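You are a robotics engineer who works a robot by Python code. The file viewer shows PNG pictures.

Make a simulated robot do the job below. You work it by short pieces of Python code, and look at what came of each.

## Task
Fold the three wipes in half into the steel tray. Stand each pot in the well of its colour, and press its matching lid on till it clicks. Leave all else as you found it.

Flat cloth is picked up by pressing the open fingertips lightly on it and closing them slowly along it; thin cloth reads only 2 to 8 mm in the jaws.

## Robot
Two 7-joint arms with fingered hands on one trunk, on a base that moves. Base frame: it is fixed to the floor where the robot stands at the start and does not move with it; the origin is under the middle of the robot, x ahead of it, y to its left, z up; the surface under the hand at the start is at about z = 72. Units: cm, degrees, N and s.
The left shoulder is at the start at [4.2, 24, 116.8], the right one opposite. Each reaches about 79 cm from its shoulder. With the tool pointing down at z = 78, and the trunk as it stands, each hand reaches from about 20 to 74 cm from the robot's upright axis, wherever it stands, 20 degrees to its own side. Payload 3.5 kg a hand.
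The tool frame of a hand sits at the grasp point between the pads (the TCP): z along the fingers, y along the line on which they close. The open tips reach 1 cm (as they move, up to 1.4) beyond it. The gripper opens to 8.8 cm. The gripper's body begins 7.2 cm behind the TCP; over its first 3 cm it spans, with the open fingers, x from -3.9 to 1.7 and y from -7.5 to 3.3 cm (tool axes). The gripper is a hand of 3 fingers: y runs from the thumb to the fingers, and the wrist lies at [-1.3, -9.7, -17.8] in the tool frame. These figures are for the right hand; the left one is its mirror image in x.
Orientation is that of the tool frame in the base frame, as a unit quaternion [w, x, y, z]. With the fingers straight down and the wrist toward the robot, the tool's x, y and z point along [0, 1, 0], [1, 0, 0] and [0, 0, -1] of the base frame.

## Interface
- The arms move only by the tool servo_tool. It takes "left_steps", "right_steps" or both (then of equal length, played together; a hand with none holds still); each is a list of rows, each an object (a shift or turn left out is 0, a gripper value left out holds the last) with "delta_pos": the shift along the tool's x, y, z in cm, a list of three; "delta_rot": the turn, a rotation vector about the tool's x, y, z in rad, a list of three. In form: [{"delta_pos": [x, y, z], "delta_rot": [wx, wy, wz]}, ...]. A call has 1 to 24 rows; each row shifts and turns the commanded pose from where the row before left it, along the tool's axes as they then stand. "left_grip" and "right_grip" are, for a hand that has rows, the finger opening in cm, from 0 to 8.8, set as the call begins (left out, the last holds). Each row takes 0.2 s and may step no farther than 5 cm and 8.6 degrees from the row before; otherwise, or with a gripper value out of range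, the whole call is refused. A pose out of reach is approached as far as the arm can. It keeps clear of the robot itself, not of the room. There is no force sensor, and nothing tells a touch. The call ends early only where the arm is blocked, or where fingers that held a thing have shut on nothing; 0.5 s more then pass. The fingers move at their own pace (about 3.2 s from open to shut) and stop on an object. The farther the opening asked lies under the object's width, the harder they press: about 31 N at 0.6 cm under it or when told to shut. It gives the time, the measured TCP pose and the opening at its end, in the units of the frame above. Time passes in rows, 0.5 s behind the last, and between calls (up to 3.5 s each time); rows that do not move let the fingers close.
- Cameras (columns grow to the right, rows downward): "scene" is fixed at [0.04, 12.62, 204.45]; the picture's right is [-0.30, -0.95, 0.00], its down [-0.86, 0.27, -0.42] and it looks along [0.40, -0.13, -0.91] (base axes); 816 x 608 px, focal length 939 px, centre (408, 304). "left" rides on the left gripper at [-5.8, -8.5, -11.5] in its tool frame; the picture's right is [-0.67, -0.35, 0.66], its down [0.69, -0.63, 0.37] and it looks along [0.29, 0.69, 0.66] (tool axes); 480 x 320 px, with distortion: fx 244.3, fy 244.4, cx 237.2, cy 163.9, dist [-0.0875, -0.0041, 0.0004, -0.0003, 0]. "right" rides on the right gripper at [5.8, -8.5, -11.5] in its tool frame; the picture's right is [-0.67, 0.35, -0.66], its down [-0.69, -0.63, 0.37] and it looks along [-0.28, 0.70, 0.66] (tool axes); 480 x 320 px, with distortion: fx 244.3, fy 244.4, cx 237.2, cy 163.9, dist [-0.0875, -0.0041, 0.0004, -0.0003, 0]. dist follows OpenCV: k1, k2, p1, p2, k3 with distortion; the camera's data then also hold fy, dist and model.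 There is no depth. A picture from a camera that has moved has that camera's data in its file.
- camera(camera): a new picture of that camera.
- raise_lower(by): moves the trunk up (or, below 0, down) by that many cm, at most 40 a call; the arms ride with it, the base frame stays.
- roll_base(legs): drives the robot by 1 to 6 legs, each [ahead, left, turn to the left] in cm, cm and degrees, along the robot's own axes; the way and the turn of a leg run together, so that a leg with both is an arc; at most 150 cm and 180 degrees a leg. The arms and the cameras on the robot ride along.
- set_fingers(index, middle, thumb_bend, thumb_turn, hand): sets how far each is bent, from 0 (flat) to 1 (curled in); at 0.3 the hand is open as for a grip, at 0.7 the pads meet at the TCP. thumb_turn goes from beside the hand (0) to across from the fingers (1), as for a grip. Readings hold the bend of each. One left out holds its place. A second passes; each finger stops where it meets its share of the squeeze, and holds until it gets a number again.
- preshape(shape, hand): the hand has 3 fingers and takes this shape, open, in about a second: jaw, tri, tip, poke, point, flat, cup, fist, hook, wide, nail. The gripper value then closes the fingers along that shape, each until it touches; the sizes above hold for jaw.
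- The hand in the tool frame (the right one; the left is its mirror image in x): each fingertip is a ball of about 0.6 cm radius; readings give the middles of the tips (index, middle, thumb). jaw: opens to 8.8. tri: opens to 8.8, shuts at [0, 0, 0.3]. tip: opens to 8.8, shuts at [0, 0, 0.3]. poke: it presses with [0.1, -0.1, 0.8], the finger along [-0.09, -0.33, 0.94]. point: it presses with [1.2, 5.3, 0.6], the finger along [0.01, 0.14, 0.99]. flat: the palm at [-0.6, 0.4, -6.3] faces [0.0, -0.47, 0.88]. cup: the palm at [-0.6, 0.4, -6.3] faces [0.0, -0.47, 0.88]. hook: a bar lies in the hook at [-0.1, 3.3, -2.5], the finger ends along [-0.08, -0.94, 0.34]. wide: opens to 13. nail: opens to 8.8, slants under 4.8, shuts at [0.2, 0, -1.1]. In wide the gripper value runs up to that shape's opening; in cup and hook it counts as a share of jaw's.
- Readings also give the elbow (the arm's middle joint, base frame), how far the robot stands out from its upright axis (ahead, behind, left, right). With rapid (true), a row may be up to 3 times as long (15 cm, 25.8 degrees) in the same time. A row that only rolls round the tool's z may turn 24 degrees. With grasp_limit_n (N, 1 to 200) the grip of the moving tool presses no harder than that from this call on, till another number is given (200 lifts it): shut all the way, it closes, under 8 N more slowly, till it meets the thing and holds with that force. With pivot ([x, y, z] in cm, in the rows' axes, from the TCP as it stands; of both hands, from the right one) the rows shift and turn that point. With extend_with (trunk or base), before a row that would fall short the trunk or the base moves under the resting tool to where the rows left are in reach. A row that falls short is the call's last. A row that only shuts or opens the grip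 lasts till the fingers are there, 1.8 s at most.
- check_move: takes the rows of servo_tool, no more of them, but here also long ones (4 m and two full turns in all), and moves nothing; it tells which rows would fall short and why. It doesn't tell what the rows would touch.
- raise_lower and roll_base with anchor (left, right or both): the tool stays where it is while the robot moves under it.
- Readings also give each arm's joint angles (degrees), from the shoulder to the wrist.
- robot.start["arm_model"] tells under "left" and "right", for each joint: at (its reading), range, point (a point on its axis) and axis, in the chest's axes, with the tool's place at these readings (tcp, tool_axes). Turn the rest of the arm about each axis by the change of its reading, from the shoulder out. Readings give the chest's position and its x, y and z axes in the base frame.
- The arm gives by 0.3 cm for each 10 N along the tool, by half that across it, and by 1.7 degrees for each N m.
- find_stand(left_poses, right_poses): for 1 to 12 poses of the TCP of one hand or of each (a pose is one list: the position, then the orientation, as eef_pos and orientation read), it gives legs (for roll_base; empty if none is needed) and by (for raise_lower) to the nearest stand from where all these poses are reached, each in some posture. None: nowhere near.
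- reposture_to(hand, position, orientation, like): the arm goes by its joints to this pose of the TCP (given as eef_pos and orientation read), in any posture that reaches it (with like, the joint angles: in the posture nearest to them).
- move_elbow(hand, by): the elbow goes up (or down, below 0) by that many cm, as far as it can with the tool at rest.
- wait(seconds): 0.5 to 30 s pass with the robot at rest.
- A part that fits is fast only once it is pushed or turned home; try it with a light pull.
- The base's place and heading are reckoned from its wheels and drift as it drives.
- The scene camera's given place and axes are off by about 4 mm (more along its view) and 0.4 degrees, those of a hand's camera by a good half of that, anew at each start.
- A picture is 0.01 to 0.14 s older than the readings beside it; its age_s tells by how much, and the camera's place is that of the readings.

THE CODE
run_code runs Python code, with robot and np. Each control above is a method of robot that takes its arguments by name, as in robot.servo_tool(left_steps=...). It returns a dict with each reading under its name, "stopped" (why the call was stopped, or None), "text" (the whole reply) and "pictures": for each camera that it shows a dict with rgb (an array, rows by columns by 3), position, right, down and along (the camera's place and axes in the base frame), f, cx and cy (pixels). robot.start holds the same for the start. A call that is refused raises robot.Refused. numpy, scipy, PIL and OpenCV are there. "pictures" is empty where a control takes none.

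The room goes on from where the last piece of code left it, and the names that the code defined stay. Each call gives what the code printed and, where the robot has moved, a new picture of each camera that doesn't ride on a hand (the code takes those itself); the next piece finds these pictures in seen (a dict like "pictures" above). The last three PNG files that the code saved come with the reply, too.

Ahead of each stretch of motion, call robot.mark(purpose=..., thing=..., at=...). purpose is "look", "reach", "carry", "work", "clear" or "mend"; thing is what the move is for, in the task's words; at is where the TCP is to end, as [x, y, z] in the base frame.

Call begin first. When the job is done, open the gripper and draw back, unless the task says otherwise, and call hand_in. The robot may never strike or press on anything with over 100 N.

Request:
begin()

```text
The code runs in /workdir/runs/start0.
clock: 0.0
left_eef_pos: [33.77, 22.32, 85.37]
left_orientation: [0.0, 0.708, 0.706, 0.0]
left_finger_gap: 8.77
left_shape: jaw
left_bend: [0.3, 0.3, 0.3, 0.97]
left_fingertips: [[-0.54, 4.88, 0.22], [0.81, 5.0, 0.33], [-0.02, -5.06, 0.06]]
left_joint angles: [-5.5, 10.4, -7.1, 143.6, 40.7, -114.8, 49.5]
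left_elbow: [0.8, 29.2, 87.2]
right_eef_pos: [48.67, -18.57, 95.82]
right_orientation: [0.0, 0.707, 0.707, -0.001]
right_finger_gap: 8.77
right_shape: jaw
right_bend: [0.3, 0.3, 0.3, 0.97]
right_fingertips: [[0.54, 4.9, 0.19], [-0.91, 4.97, 0.33], [-0.05, -4.9, 0.09]]
right_joint angles: [35.7, -12.6, 11.5, 121.9, 37.8, -139.3, 43.8]
right_elbow: [20.6, -16.0, 91.9]
trunk travel left (down, up): [-24.7, 20.7]
robot x, y, heading: [0.36, -0.11, -0.0]
stands out: [55.0, 23.0, 35.0, 31.0]
chest position: [0.66, 0.05, 117.12]
chest axes: [[0.9932, -0.0001, -0.1161], [0.0, 1.0, -0.0004], [0.1161, 0.0004, 0.9932]]
at 0 s; pictures: scene
```

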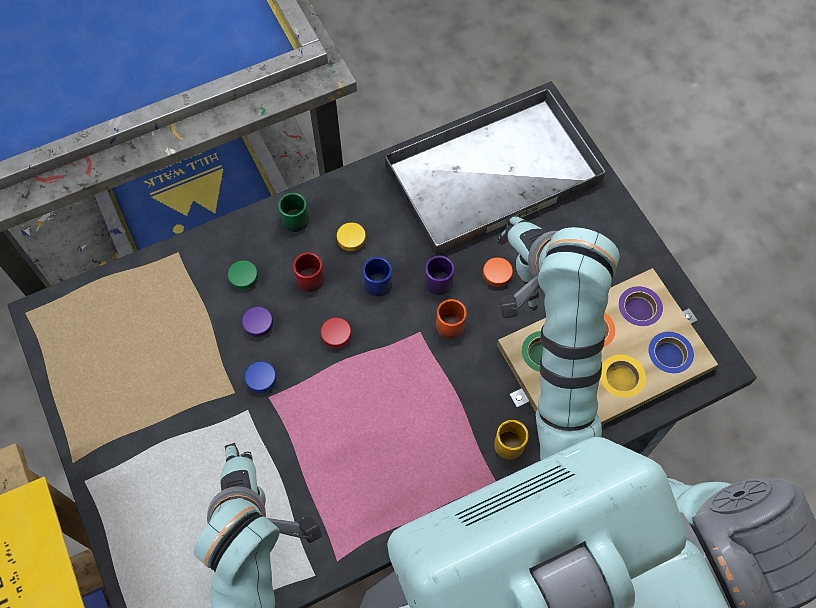

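```python
import numpy as np, cv2, json
from PIL import Image
print(robot.start.keys())
for k,v in robot.start.items():
    if k not in('pictures','text'): print(k, v)
sc=robot.start['pictures']['scene']
print({k:(v if k!='rgb' else v.shape) for k,v in sc.items()})
Image.fromarray(sc['rgb']).resize((1632,1216),Image.LANCZOS).save('scene0.png')
L=robot.camera(camera='left'); R=robot.camera(camera='right')
print(L['text'])
for n,p in (('left',L),('right',R)):
    q=p['pictures'][n]
    print({k:(v if k!='rgb' else v.shape) for k,v in q.items()})
    Image.fromarray(q['rgb']).resize((1440,960),Image.LANCZOS).save(n+'0.png')
```

```text
dict_keys(['stopped', 'text', 'clock', 'left_eef_pos', 'left_orientation', 'left_finger_gap', 'left_shape', 'left_bend', 'left_fingertips', 'left_joint angles', 'left_elbow', 'right_eef_pos', 'right_orientation', 'right_finger_gap', 'right_shape', 'right_bend', 'right_fingertips', 'right_joint angles', 'right_elbow', 'trunk travel left (down, up)', 'robot x, y, heading', 'stands out', 'chest position', 'chest axes', 'pictures', 'arm_model'])
stopped None
clock 0.0
left_eef_pos [33.77, 22.32, 85.37]
left_orientation [0.0, 0.708, 0.706, 0.0]
left_finger_gap 8.77
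left_shape jaw
left_bend [0.3, 0.3, 0.3, 0.97]
left_fingertips [[-0.54, 4.88, 0.22], [0.81, 5.0, 0.33], [-0.02, -5.06, 0.06]]
left_joint angles [-5.5, 10.4, -7.1, 143.6, 40.7, -114.8, 49.5]
left_elbow [0.8, 29.2, 87.2]
right_eef_pos [48.67, -18.57, 95.82]
right_orientation [0.0, 0.707, 0.707, -0.001]
right_finger_gap 8.77
right_shape jaw
right_bend [0.3, 0.3, 0.3, 0.97]
right_fingertips [[0.54, 4.9, 0.19], [-0.91, 4.97, 0.33], [-0.05, -4.9, 0.09]]
right_joint angles [35.7, -12.6, 11.5, 121.9, 37.8, -139.3, 43.8]
right_elbow [20.6, -16.0, 91.9]
trunk travel left (down, up) [-24.7, 20.7]
robot x, y, heading [0.36, -0.11, -0.0]
stands out [55.0, 23.0, 35.0, 31.0]
chest position [0.66, 0.05, 117.12]
chest axes [[0.9932, -0.0001, -0.1161], [0.0, 1.0, -0.0004], [0.1161, 0.0004, 0.9932]]
arm_model {'left': {'at': [-5.51, 10.44, -7.08, 143.62, 40.66, -114.78, 49.48], 'range': [[-66.0, 170.0], [-23.0, 147.0], [-147.0, 147.0], [2.0, 144.0], [-164.0, 164.0], [-164.0, 164.0], [-172.0, 172.0]], 'point': [[3.78, 17.25, 0.11], [3.59, 23.99, 0.12], [2.74, 25.61, -8.73], [3.63, 29.14, -29.69], [11.82, 27.41, -25.02], [24.7, 23.51, -10.98], [28.5, 23.51, -14.96]], 'axis': [[0.0006, -0.9552, -0.2959], [0.9955, 0.0284, -0.0899], [0.0935, -0.1802, 0.9792], [-0.1111, -0.9792, -0.1696], [-0.6621, 0.2002, -0.7221], [-0.8223, -0.5612, -0.0942], [-0.6912, 0.0003, 0.7226]], 'slides': [False, False, False, False, False, False, False], 'tcp': [36.4, 22.25, -27.51], 'tool_axes': [[0.0017, 1.0, 0.0012], [0.9931, -0.0018, 0.1171], [0.1171, 0.001, -0.9931]]}, 'right': {'at': [35.69, -12.59, 11.52, 121.9, 37.76, -139.29, 43.81], 'range': [[-66.0, 170.0], [-23.0, 147.0], [-147.0, 147.0], [2.0, 144.0], [-164.0, 164.0], [-164.0, 164.0], [-172.0, 172.0]], 'point': [[3.78, -17.35, 0.09], [4.94, -23.98, 0.45],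 [9.53, -21.57, -6.95], [22.69, -16.02, -22.71], [29.41, -16.84, -15.91], [38.26, -19.92, 1.12], [42.07, -19.92, -2.86]], 'axis': [[-0.0005, -0.9555, 0.2951], [-0.8112, -0.1722, -0.5588], [0.5078, 0.2664, -0.8193], [0.1221, -0.9636, -0.2377], [0.4556, -0.1583, 0.876], [0.779, -0.6248, 0.0529], [0.6911, 0.0, -0.7227]], 'slides': [False, False, False, False, False, False, False], 'tcp': [49.97, -18.65, -15.41], 'tool_axes': [[-0.0001, 1.0, -0.0001], [0.9931, 0.0001, 0.117], [0.117, -0.0001, -0.9931]]}}
{'position': array([4.0000e-02, 1.2620e+01, 2.0445e+02]), 'right': array([-0.3032, -0.9529,  0.    ]), 'down': array([-0.8633,  0.2747, -0.4234]), 'along': array([ 0.4035, -0.1284, -0.9059]), 'f': 938.6, 'cx': 408.0, 'cy': 304.0, 'age_s': 0.11, 'rgb': (608, 816, 3)}
taken
{'position': array([25.28, 16.41, 96.84]), 'right': array([-0.3508, -0.6701, -0.6541]), 'down': array([-0.6282,  0.6864, -0.3663]), 'along': array([ 0.6945,  0.2825, -0.6618]), 'f': 244.3, 'cx': 237.2, 'cy': 163.9, 'fy': 244.4, 'dist': array([-0.0875, -0.0041,  0.0004, -0.0003,  0.    ]), 'model': 'radial', 'age_s': 0.135, 'rgb': (320, 480, 3)}
{'position': array([ 40.11, -12.74, 107.29]), 'right': array([ 0.3493, -0.6683,  0.6568]), 'down': array([-0.6303, -0.6863, -0.3631]), 'along': array([ 0.6934, -0.2872, -0.6609]), 'f': 244.3, 'cx': 237.2, 'cy': 163.9, 'fy': 244.4, 'dist': array([-0.0875, -0.0041,  0.0004, -0.0003,  0.    ]), 'model': 'radial', 'age_s': 0.118, 'rgb': (320, 480, 3)}
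at 0 s; pictures: scene0.png, left0.png, right0.png
```

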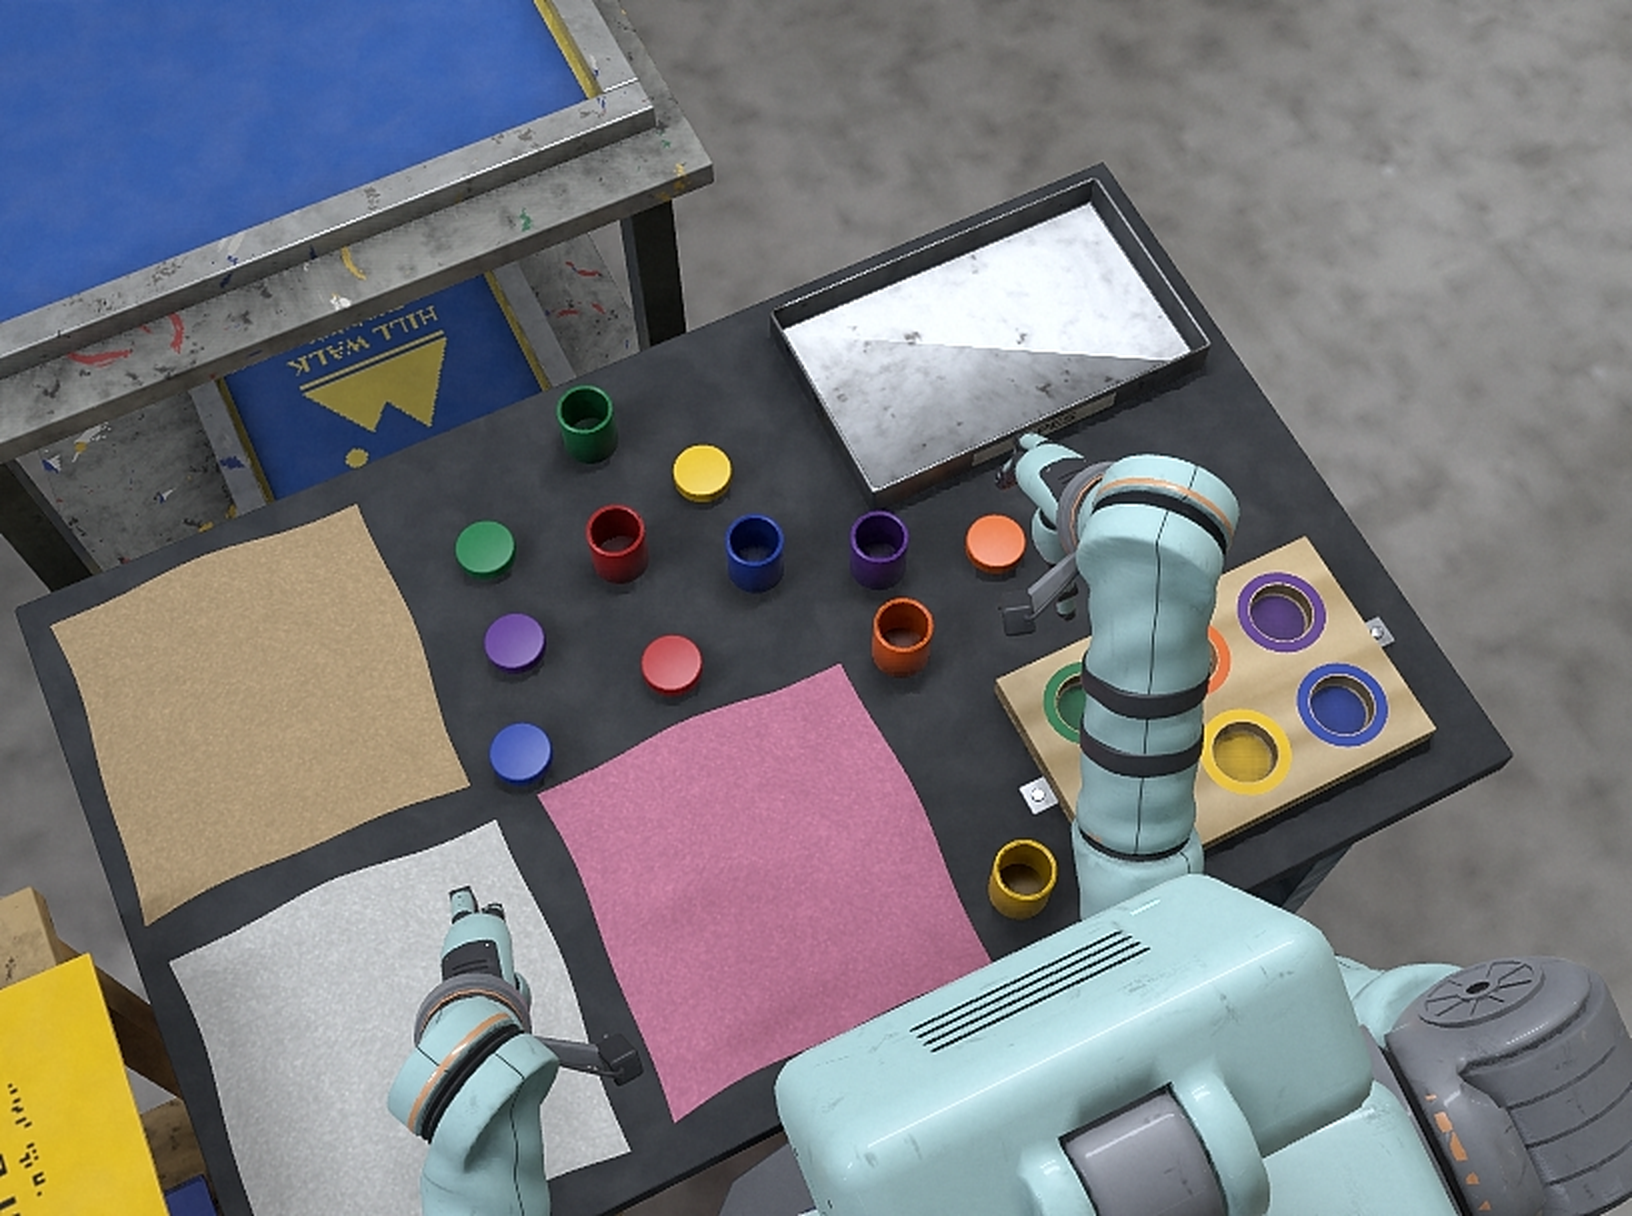

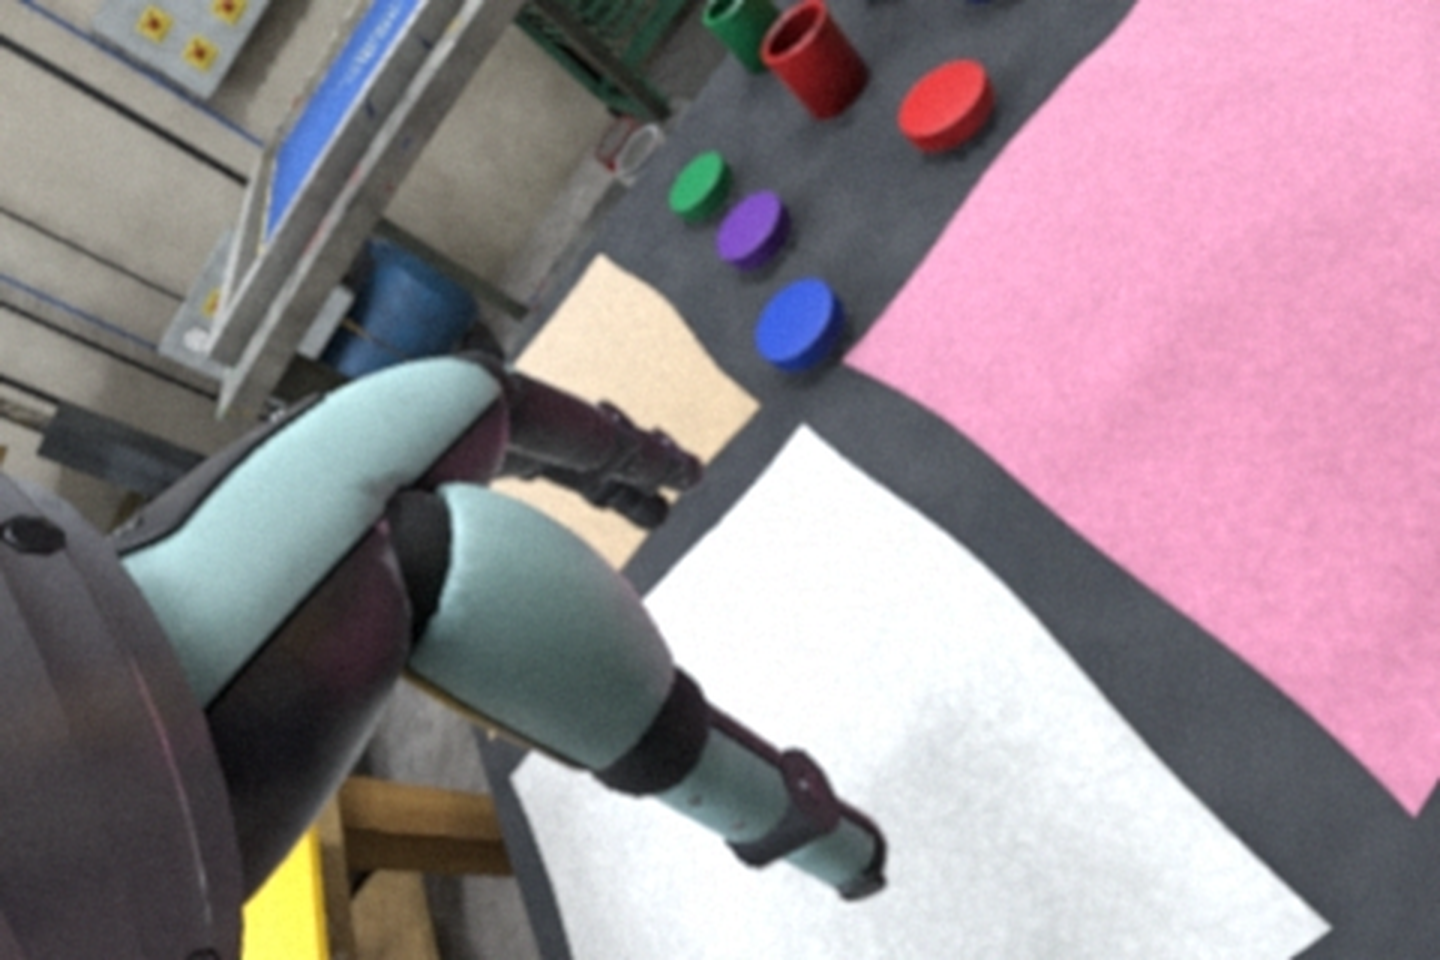

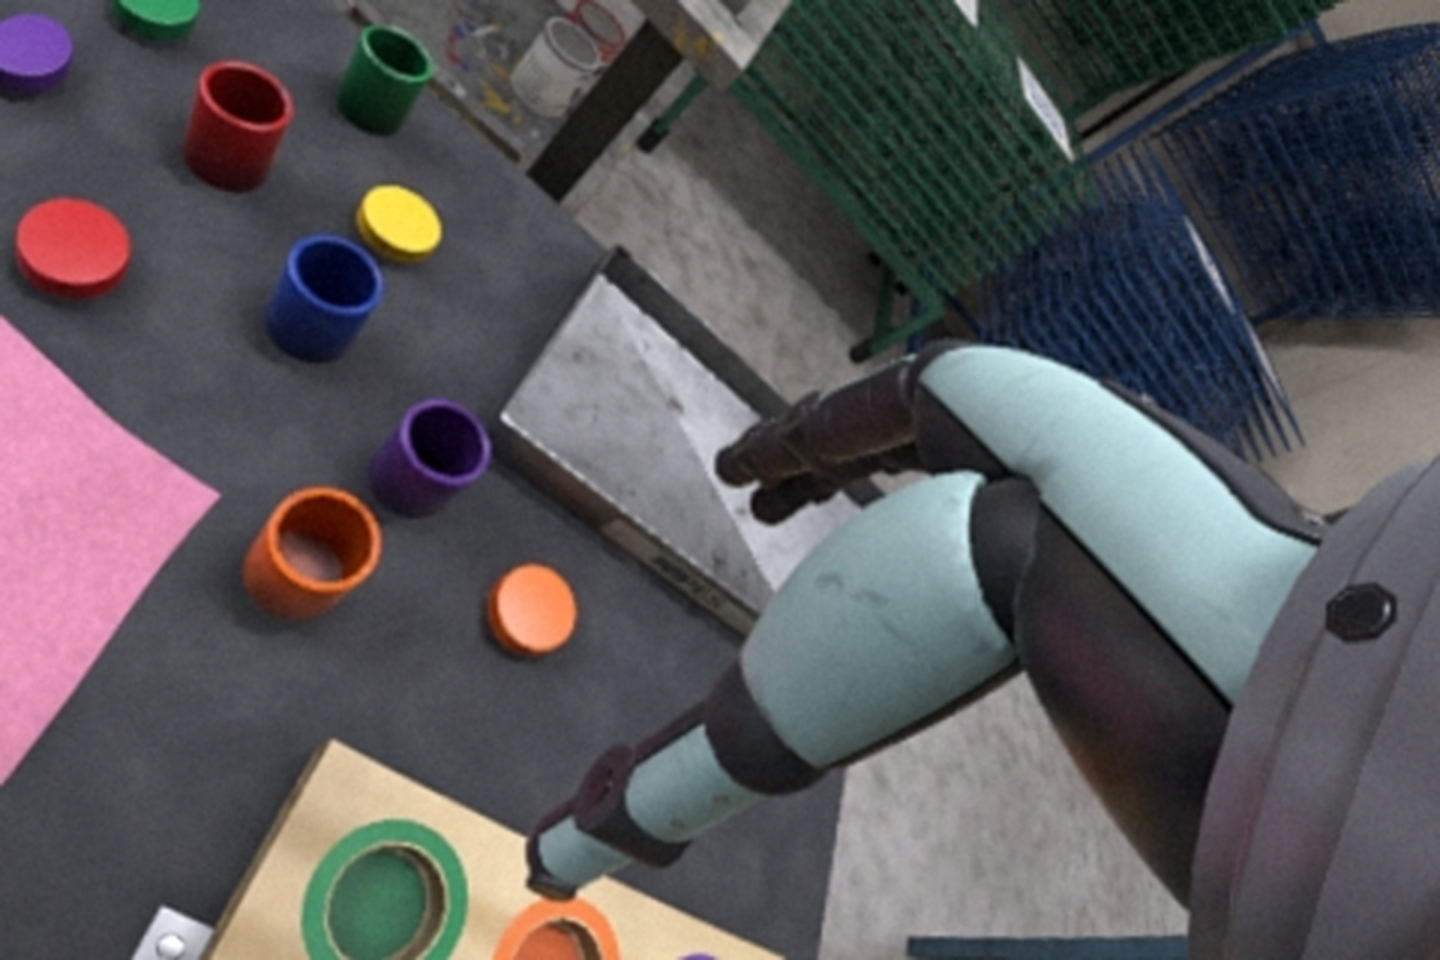

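```python
from scipy.spatial.transform import Rotation as Rot, Slerp
from scipy.optimize import least_squares
L0=L['pictures']['left']; R0=R['pictures']['right']; S0=sc
def ray(c,u,v):
    fx=c['f']; fy=c.get('fy',fx)
    if 'dist' in c:
        K=np.array([[fx,0,c['cx']],[0,fy,c['cy']],[0,0,1]])
        x,y=cv2.undistortPoints(np.array([[[u,v]]],float),K,np.array(c['dist'],float))[0,0]
    else: x,y=(u-c['cx'])/fx,(v-c['cy'])/fy
    d=np.array(c['along'])+x*np.array(c['right'])+y*np.array(c['down'])
    return np.array(c['position'],float),d/np.linalg.norm(d)
def onz(c,u,v,z):
    o,d=ray(c,u,v); return o+d*(z-o[2])/d[2]
def proj(c,P):
    P=np.asarray(P,float); q=P-np.array(c['position'])
    Z=q@np.array(c['along']); x=q@np.array(c['right'])/Z; y=q@np.array(c['down'])/Z
    if 'dist' in c:
        k1,k2,p1,p2,k3=c['dist']; r2=x*x+y*y; f=1+k1*r2+k2*r2*r2+k3*r2**3
        bad=(r2>2.6)|(Z<=0)
        x,y=x*f+2*p1*x*y+p2*(r2+2*x*x), y*f+p1*(r2+2*y*y)+2*p2*x*y
        x=np.where(bad,-99,x)
    return np.stack([c['cx']+c['f']*x,c['cy']+c.get('fy',c['f'])*y],-1)
def tri(obs):
    A=np.zeros((3,3));b=np.zeros(3); rs=[]
    for c,u,v in obs:
        o,d=ray(c,u,v); M=np.eye(3)-np.outer(d,d); A+=M;b+=M@o; rs.append((o,M))
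    p=np.linalg.solve(A,b); return p,[round(float(np.linalg.norm(M@(p-o))),2) for o,M in rs]
def topdown(c,z,x0,x1,y0,y1,s=12,grid=5,name=None):
    xs=np.arange(x1,x0,-1/s); ys=np.arange(y1,y0,-1/s)
    Y,X=np.meshgrid(ys,xs); uv=proj(c,np.stack([X,Y,np.full_like(X,z)],-1)).astype(np.float32)
    im=cv2.remap(np.ascontiguousarray(c['rgb']),uv[...,0],uv[...,1],cv2.INTER_CUBIC)
    if grid:
        ov=im.copy()
        for x in np.arange(np.ceil(x0/grid)*grid,x1,grid):
            r=int(round((x1-x)*s)); cv2.line(ov,(0,r),(im.shape[1],r),(0,255,255),1)
        for y in np.arange(np.ceil(y0/grid)*grid,y1,grid):
            r=int(round((y1-y)*s)); cv2.line(ov,(r,0),(r,im.shape[0]),(0,255,255),1)
        im=cv2.addWeighted(im,0.75,ov,0.25,0)
        for x in np.arange(np.ceil(x0/grid)*grid,x1,grid): cv2.putText(im,'%g'%x,(2,int((x1-x)*s)-2),0,0.45,(255,255,0),1)
        for y in np.arange(np.ceil(y0/grid)*grid,y1,grid): cv2.putText(im,'%g'%y,(int((y1-y)*s)+2,12),0,0.45,(255,255,0),1)
    if name: Image.fromarray(im).save(name)
    return im
def s2(u,v): return (S0,(u+.5)/2-.5,(v+.5)/2-.5)
def l3(u,v): return (L0,(u+.5)/3-.5,(v+.5)/3-.5)
def r3(u,v): return (R0,(u+.5)/3-.5,(v+.5)/3-.5)
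T={'pinkFL':[s2(538,796),l3(843,360)],'pinkNL':[s2(676,1123),l3(1417,818)],'whiteFR':[s2(496,820),l3(804,423)],'whiteNR':[s2(630,1151),l3(1332,928)],
'whiteFL':[s2(170,962),l3(510,777)],'tanNR':[s2(469,785),l3(761,406)],'tanFR':[s2(357,505),l3(600,254)],'pinkFR':[s2(840,663),r3(220,495)],
'rackFL':[s2(996,681),r3(332,739)],'trayNL':[s2(873,495),r3(501,417)],'trayFL':[s2(772,313),r3(617,246)],
'redpot':[s2(615,529),r3(246,94),l3(793,33)],'bluepot':[s2(755,539),r3(336,272)],'purplepot':[s2(879,536),r3(446,441)],'orangepot':[s2(903,622),r3(324,541)],'greenpot':[s2(585,409),r3(396,53)],
'redlid':[s2(671,662),r3(73,240),l3(943,99)],'orangelid':[s2(996,541),r3(535,607)],'yellowlid':[s2(702,471),r3(400,220)],'bluelid':[s2(520,751),l3(797,322)],'purplelid':[s2(515,640),l3(750,228)],'greenlid':[s2(485,546),l3(697,183)]}
for k,o in T.items():
    p,e=tri(o); print(k,p.round(2),e)
topdown(S0,72,5,80,-62,58,s=13,name='top.png');
```

```text
pinkFL [50.26 17.94 73.  ] [0.28, 0.28]
pinkNL [24.81 14.78 71.46] [0.23, 0.23]
whiteFR [49.65 21.32 72.47] [0.33, 0.33]
whiteNR [24.   18.33 70.52] [0.24, 0.24]
whiteFL [46.79 46.3  71.89] [0.33, 0.33]
tanNR [53.08 22.61 72.11] [0.35, 0.35]
tanFR [78.8  25.73 72.21] [0.33, 0.33]
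pinkFR [54.9  -6.76 70.02] [0.01, 0.01]
rackFL [ 49.44 -17.9   70.56] [0.23, 0.23]
trayNL [ 66.05 -13.29  74.8 ] [0.37, 0.37]
trayFL [ 84.52 -10.67  74.97] [0.31, 0.31]
redpot [67.99  6.89 76.84] [0.31, 0.12, 0.21]
bluepot [64.33 -2.92 76.23] [0.15, 0.15]
purplepot [ 62.15 -12.32  75.33] [0.21, 0.21]
orangepot [ 54.88 -11.78  74.13] [0.11, 0.11]
greenpot [79.44  6.54 76.37] [0.17, 0.17]
redlid [57.46  5.58 73.56] [0.38, 0.16, 0.25]
orangelid [ 59.67 -21.38  73.51] [0.27, 0.27]
yellowlid [73.29 -1.12 72.68] [0.19, 0.19]
bluelid [53.88 18.3  73.57] [0.32, 0.32]
purplelid [62.74 16.55 73.63] [0.26, 0.26]
greenlid [71.27 16.82 73.66] [0.31, 0.31]
at 0 s; pictures: top.png
```

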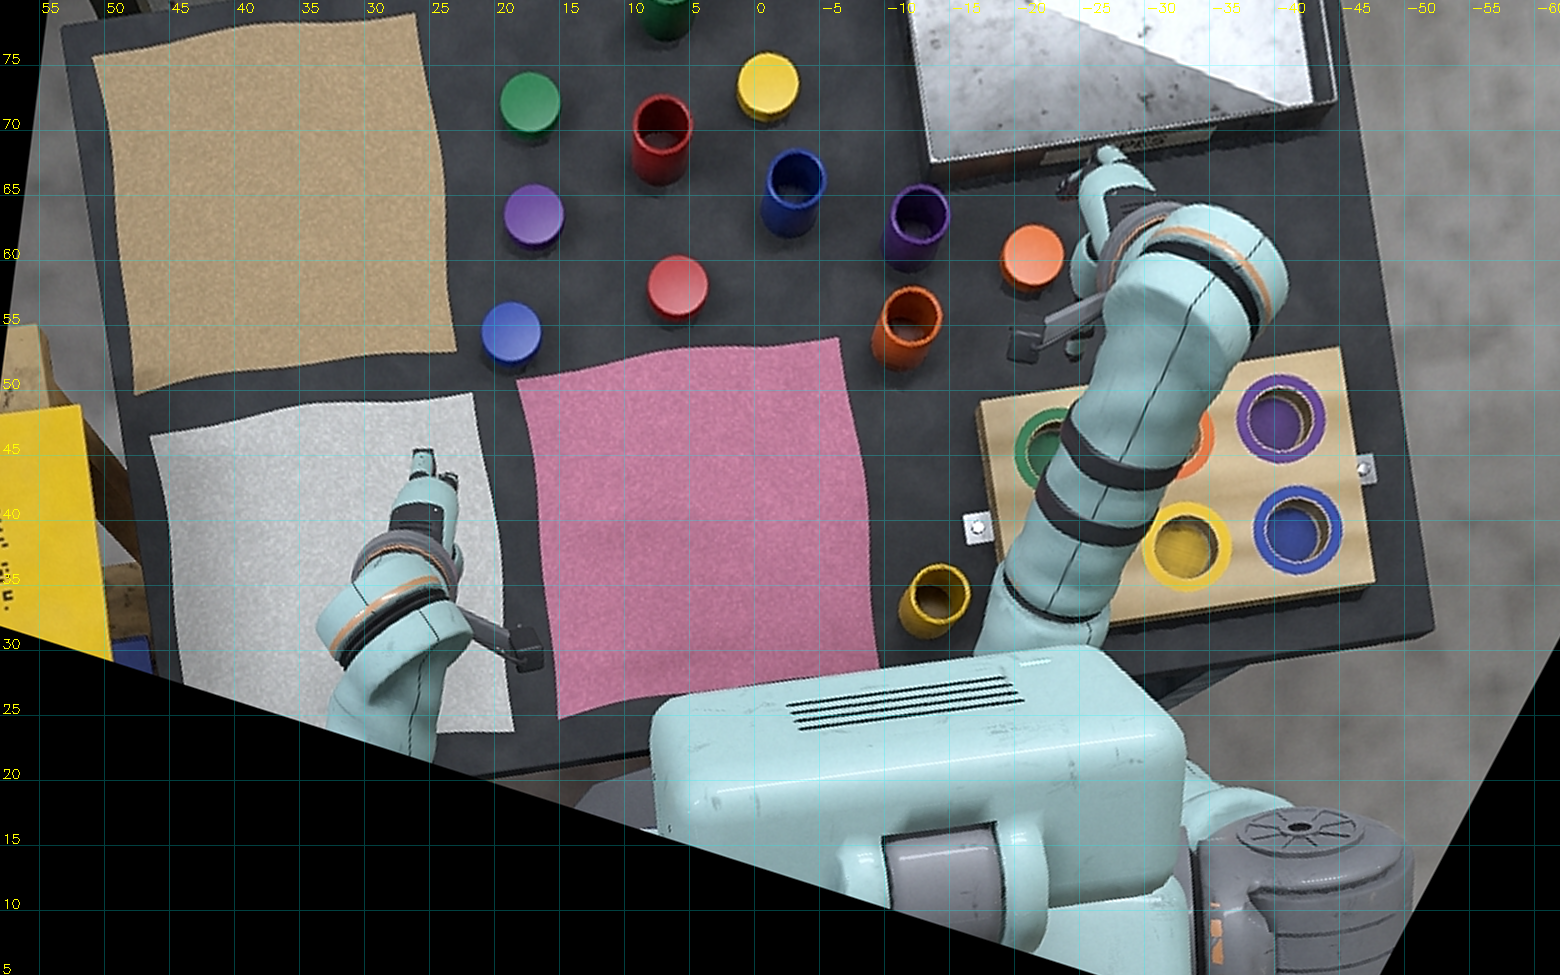

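```python
def crop(c,u0,v0,u1,v1,k,name=None,gamma=1.0):
    im=c['rgb'][v0:v1,u0:u1].astype(float)/255
    im=(im**gamma*255).astype(np.uint8)
    im=cv2.resize(im,None,fx=k,fy=k,interpolation=cv2.INTER_CUBIC)
    if name: Image.fromarray(im).save(name)
    return im
crop(S0,300,380,816,608,3,'a.png',0.55)
crop(S0,210,70,620,400,4,'b.png',0.7)
topdown(S0,72,15,100,-60,60,s=13,name='top.png');
```

```text
at 0 s; pictures: a.png, b.png, top.png
```

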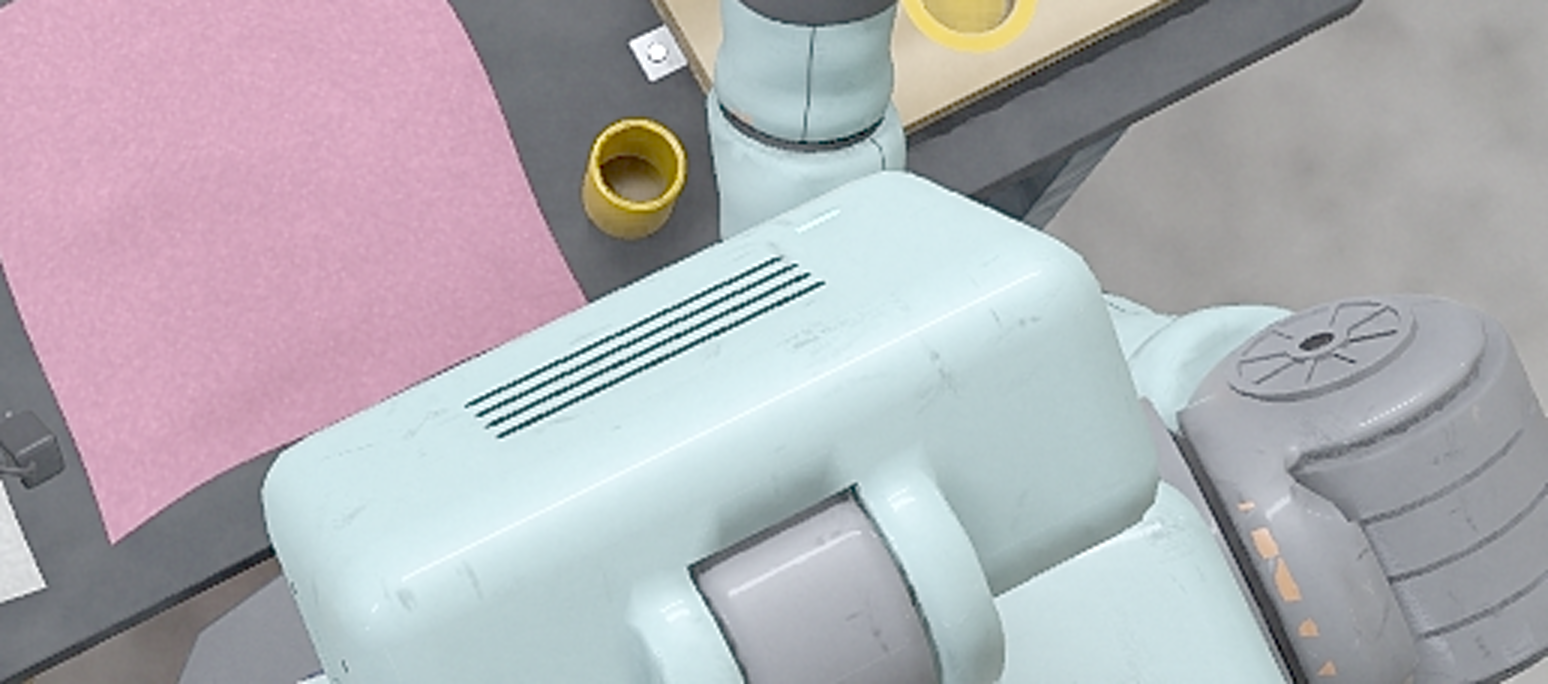

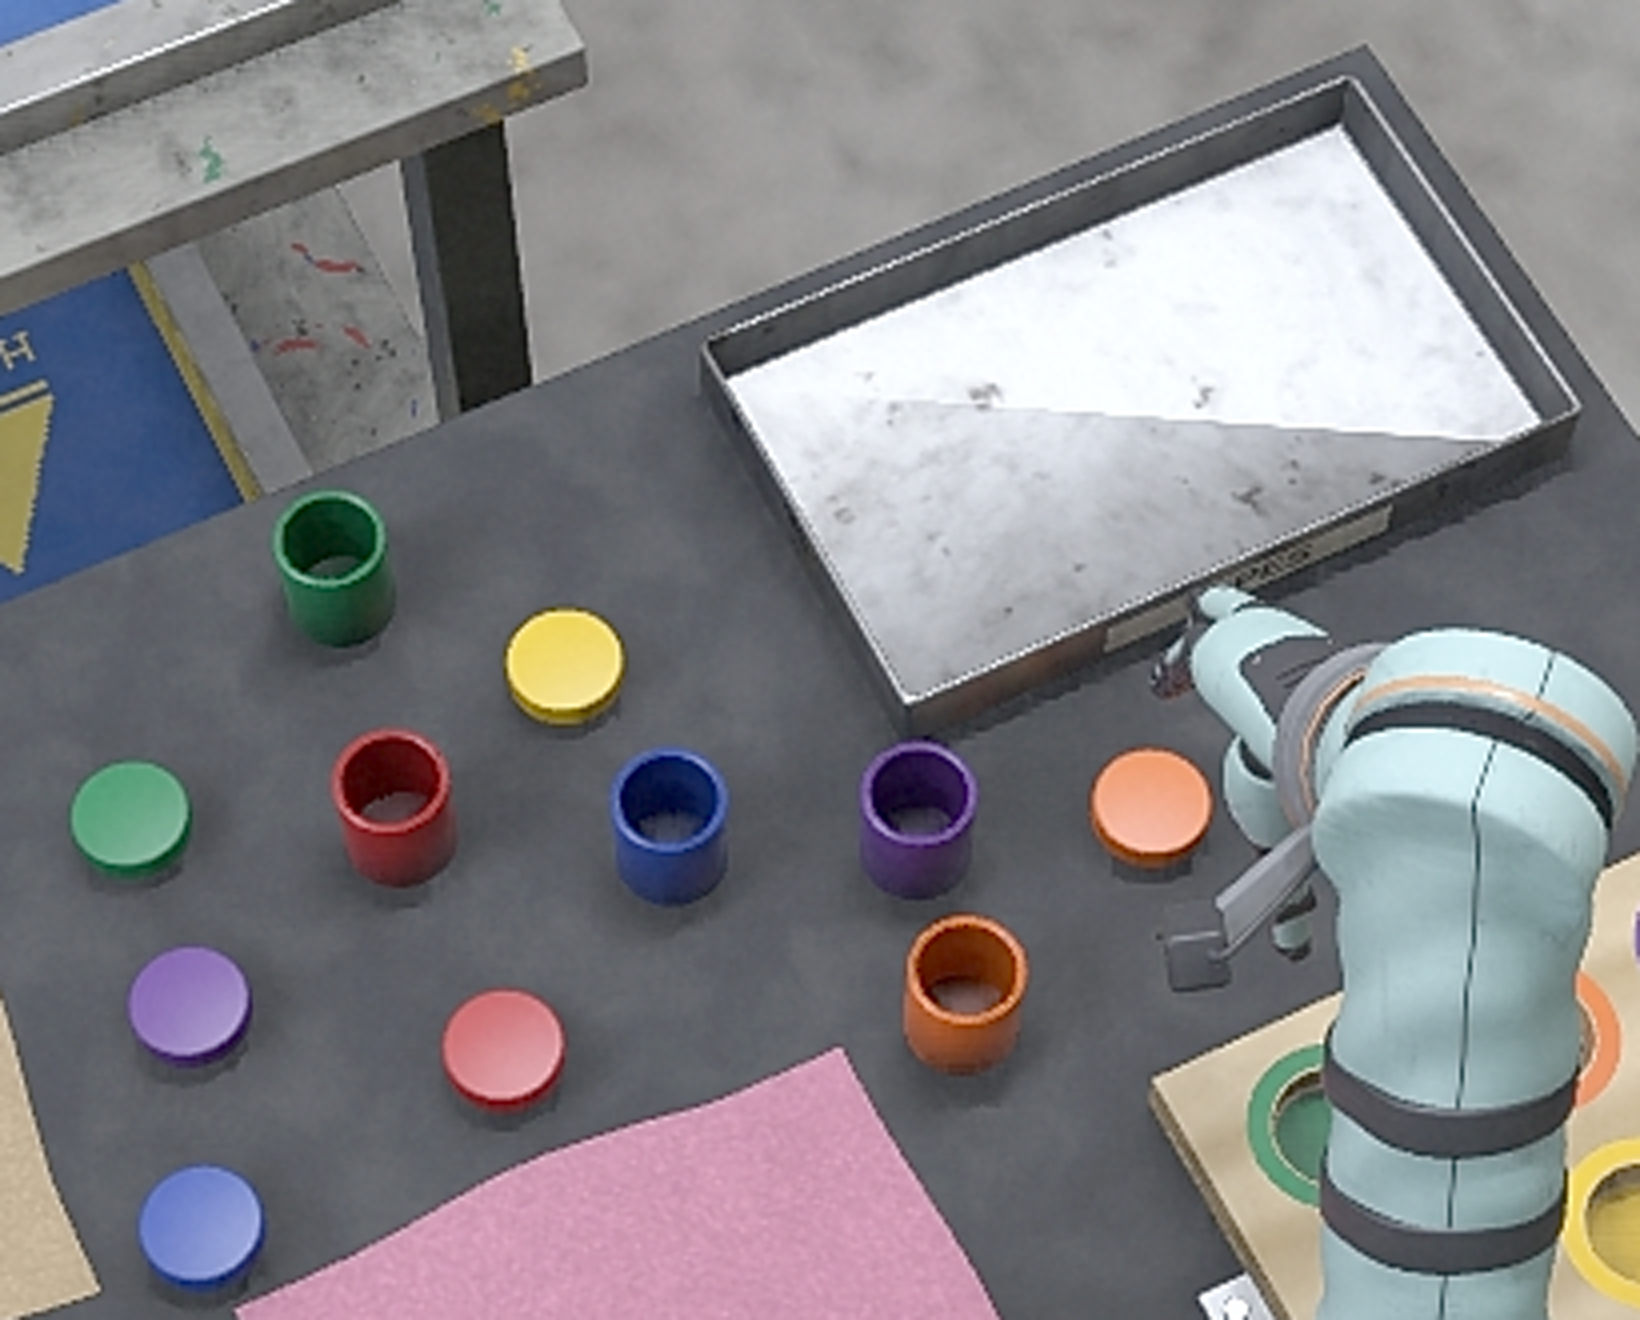

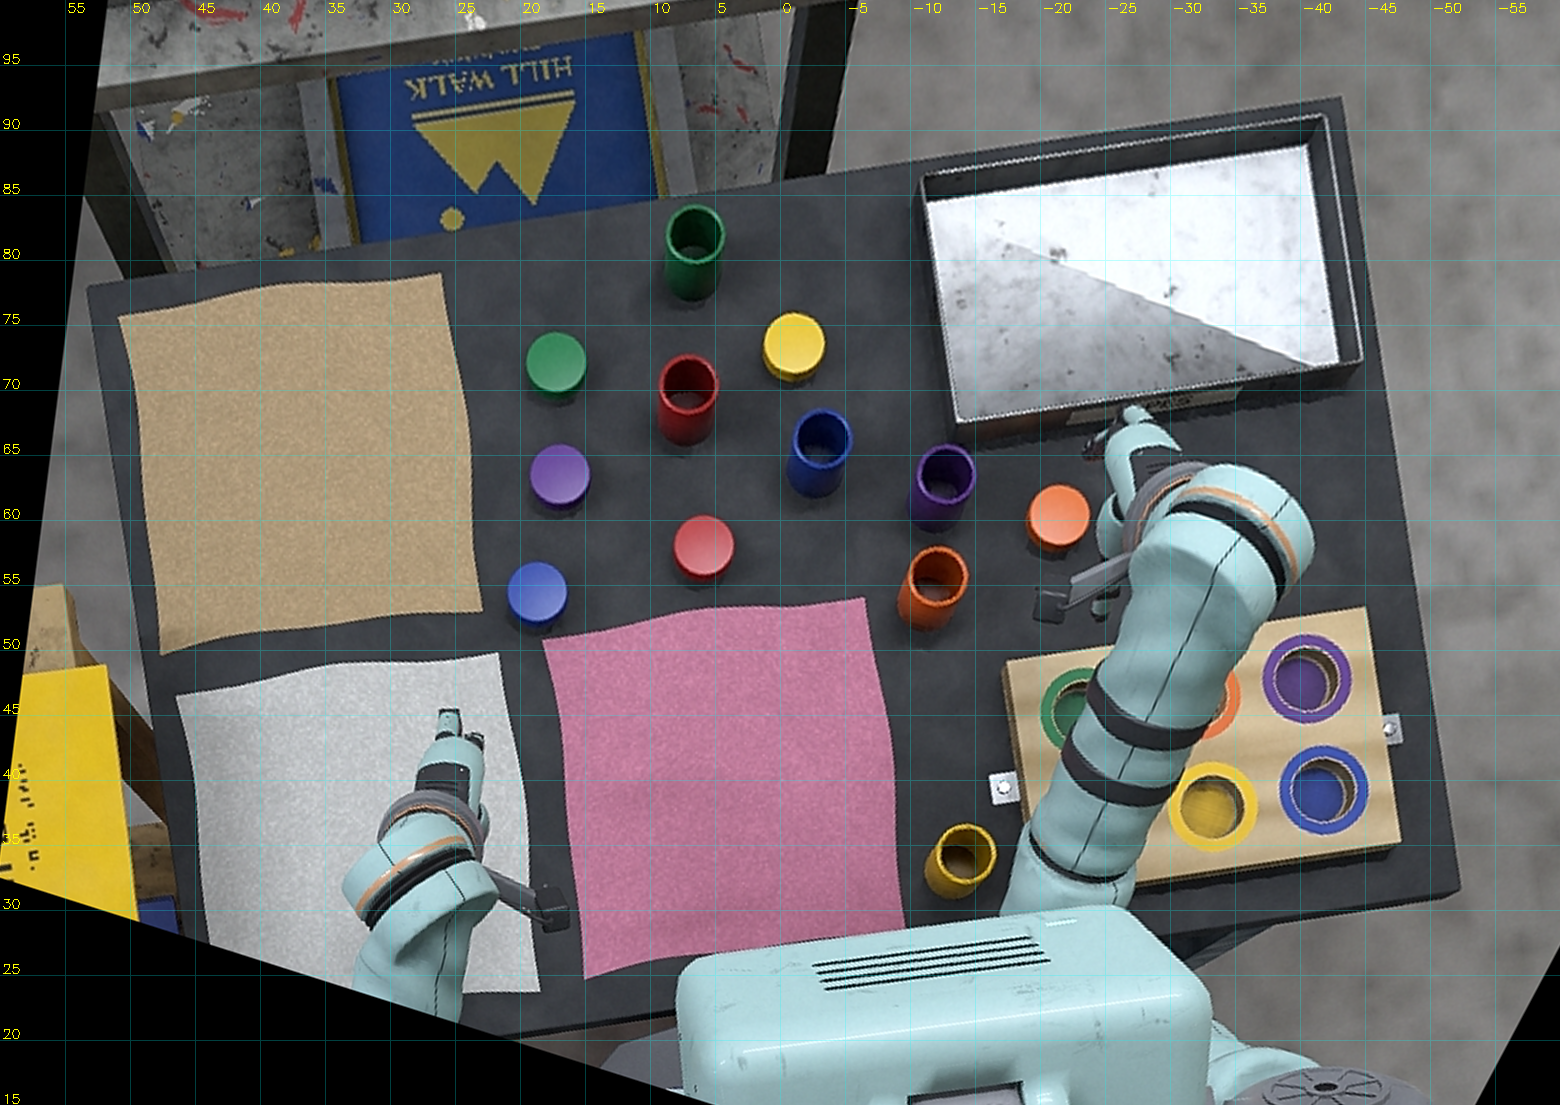

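```python
TH=np.radians(8.6)
def uv2(u,v,z=None):
    x=u*np.cos(TH)-v*np.sin(TH); y=u*np.sin(TH)+v*np.cos(TH)
    return np.array([x,y]) if z is None else np.array([x,y,z])
def xy2(p): return np.array([p[0]*np.cos(TH)+p[1]*np.sin(TH),-p[0]*np.sin(TH)+p[1]*np.cos(TH)]+list(p[2:]))
RD=np.array([[0,1,0],[1,0,0],[0,0,-1]],float).T
def Rt(yaw=0,tilt=0,roll=0):
    # yaw about base z (deg), tilt>0: fingers point forward
    return Rot.from_euler('z',yaw,degrees=True).as_matrix()@Rot.from_euler('y',-tilt,degrees=True).as_matrix()@Rot.from_euler('x',roll,degrees=True).as_matrix()@RD
def R2q(R):
    x,y,z,w=Rot.from_matrix(R).as_quat(); return [float(w),float(x),float(y),float(z)]
def q2R(q): return Rot.from_quat([q[1],q[2],q[3],q[0]]).as_matrix()
def pose(p,R): return [float(a) for a in p]+R2q(R)
def fs(l=None,r=None):
    kw={}
    if l: kw['left_poses']=[pose(*a) for a in l]
    if r: kw['right_poses']=[pose(*a) for a in r]
    o=robot.find_stand(**kw); return o['text']
print(Rt(0,20)[:,2])
Y=8.6
print('pink',fs([(uv2(40.2,8.5,73),Rt(Y))],[(uv2(40.2,-11.5,73),Rt(Y))]))
print('white',fs([(uv2(40.8,37.2,73),Rt(Y))],[(uv2(40.8,17.2,73),Rt(Y))]))
print('tan',fs([(uv2(69.5,37,73),Rt(Y))],[(uv2(69.5,17,73),Rt(Y))]))
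print('tray',fs([(uv2(80,-28,84),Rt(Y,20)),(uv2(69.5,-28,74),Rt(Y,20))],[(uv2(80,-48,84),Rt(Y,20)),(uv2(69.5,-48,74),Rt(Y,20))]))
for x in (66,70,74,78,82,86,90,100,120):
    print(x,fs([([x,10,73],Rt(0))],[([x,-10,73],Rt(0))]))
```

```text
[ 0.34202014  0.         -0.93969262]
pink legs: []
by: 0.0
white legs: [[0.0, 15.0, 0.0]]
by: 0.0
tan legs: [[7.5, 7.5, 0.0], [0.0, 0.0, 15.0]]
by: -20.0
tray legs: [[15.0, -15.0, 0.0]]
by: -20.0
66 legs: []
by: -20.0
70 legs: [[7.5, 0.0, 0.0]]
by: -20.0
74 legs: [[7.5, 0.0, 0.0]]
by: -20.0
78 legs: [[15.0, 0.0, 0.0]]
by: -20.0
82 legs: [[15.0, 0.0, 0.0]]
by: -20.0
86 legs: [[15.0, 0.0, 0.0]]
by: -20.0
90 legs: [[15.0, 0.0, 0.0]]
by: -20.0
100 legs: [[120.0, -22.5, 0.0], [0.0, 0.0, -15.0]]
by: -10.0
120 legs: [[120.0, -22.5, 0.0], [0.0, 0.0, -15.0]]
by: -20.0
at 0 s; pictures: scene
```

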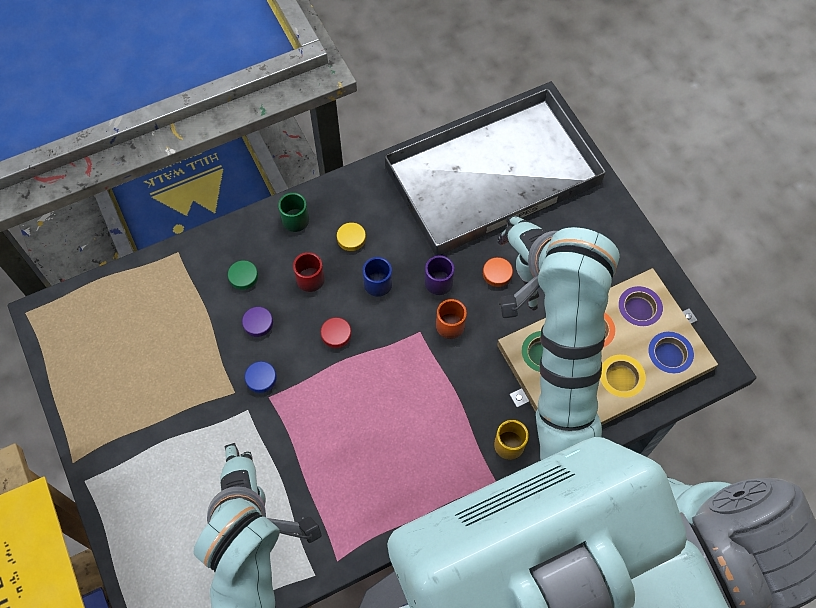

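```python
import time
t0=time.time()
for v in (-60,-50,-40,-30,-15,0,15,27,40,50):
    for u in (72,84):
        o=robot.find_stand(left_poses=[pose(uv2(u,v+10,73),Rt(Y))],right_poses=[pose(uv2(u,v-10,73),Rt(Y))])
        lg=o['legs']
        if lg is None: print(u,v,o['text']); continue
        b=np.array([0.36,-0.11]); h=0
        for a in lg: b=b+np.array(a[:2]); h+=a[2]
        print(u,v,lg,o['by'],'base uv',xy2(b).round(1),'head rel',h-8.6)
print(time.time()-t0)
```

```text
72 -60 [[30.0, -75.0, 0.0]] -20.0 base uv [ 18.8 -78.8] head rel -8.6
84 -60 [[45.0, -75.0, 0.0]] -20.0 base uv [ 33.6 -81. ] head rel -8.6
72 -50 [[15.0, -22.5, 0.0]] -20.0 base uv [ 11.8 -24.7] head rel -8.6
84 -50 [[52.5, -75.0, 0.0], [0.0, 0.0, 15.0]] -20.0 base uv [ 41.  -82.2] head rel 6.4
72 -40 [[15.0, -15.0, 0.0]] -20.0 base uv [ 12.9 -17.2] head rel -8.6
84 -40 [[15.0, -22.5, 0.0]] -20.0 base uv [ 11.8 -24.7] head rel -8.6
72 -30 [[15.0, -7.5, 0.0]] -20.0 base uv [14.  -9.8] head rel -8.6
84 -30 [[15.0, -15.0, 0.0]] -20.0 base uv [ 12.9 -17.2] head rel -8.6
72 -15 [[7.5, 0.0, 0.0]] -20.0 base uv [ 7.8 -1.3] head rel -8.6
84 -15 [[15.0, 0.0, 0.0]] -20.0 base uv [15.2 -2.4] head rel -8.6
72 0 [[7.5, 0.0, 0.0]] -20.0 base uv [ 7.8 -1.3] head rel -8.6
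84 0 [[15.0, 0.0, 0.0]] -20.0 base uv [15.2 -2.4] head rel -8.6
72 15 [[7.5, 0.0, 0.0], [0.0, 0.0, 15.0]] -20.0 base uv [ 7.8 -1.3] head rel 6.4
84 15 [[7.5, 7.5, 0.0], [0.0, 0.0, 15.0]] -20.0 base uv [8.9 6.1] head rel 6.4
72 27 [[7.5, 7.5, 0.0], [0.0, 0.0, 15.0]] -20.0 base uv [8.9 6.1] head rel 6.4
84 27 [[75.0, 82.5, 0.0], [0.0, 0.0, -90.0]] -20.0 base uv [86.8 70.2] head rel -98.6
72 40 [[7.5, 7.5, 0.0], [0.0, 0.0, 30.0]] -20.0 base uv [8.9 6.1] head rel 21.4
84 40 [[82.5, 82.5, 0.0], [0.0, 0.0, 30.0]] -10.0 base uv [94.2 69.1] head rel 21.4
72 50 [[82.5, 75.0, 0.0]] -10.0 base uv [93.1 61.7] head rel -8.6
84 50 [[82.5, 82.5, 0.0]] -20.0 base uv [94.2 69.1] head rel -8.6
3.71203875541687
at 0 s; pictures: scene
```

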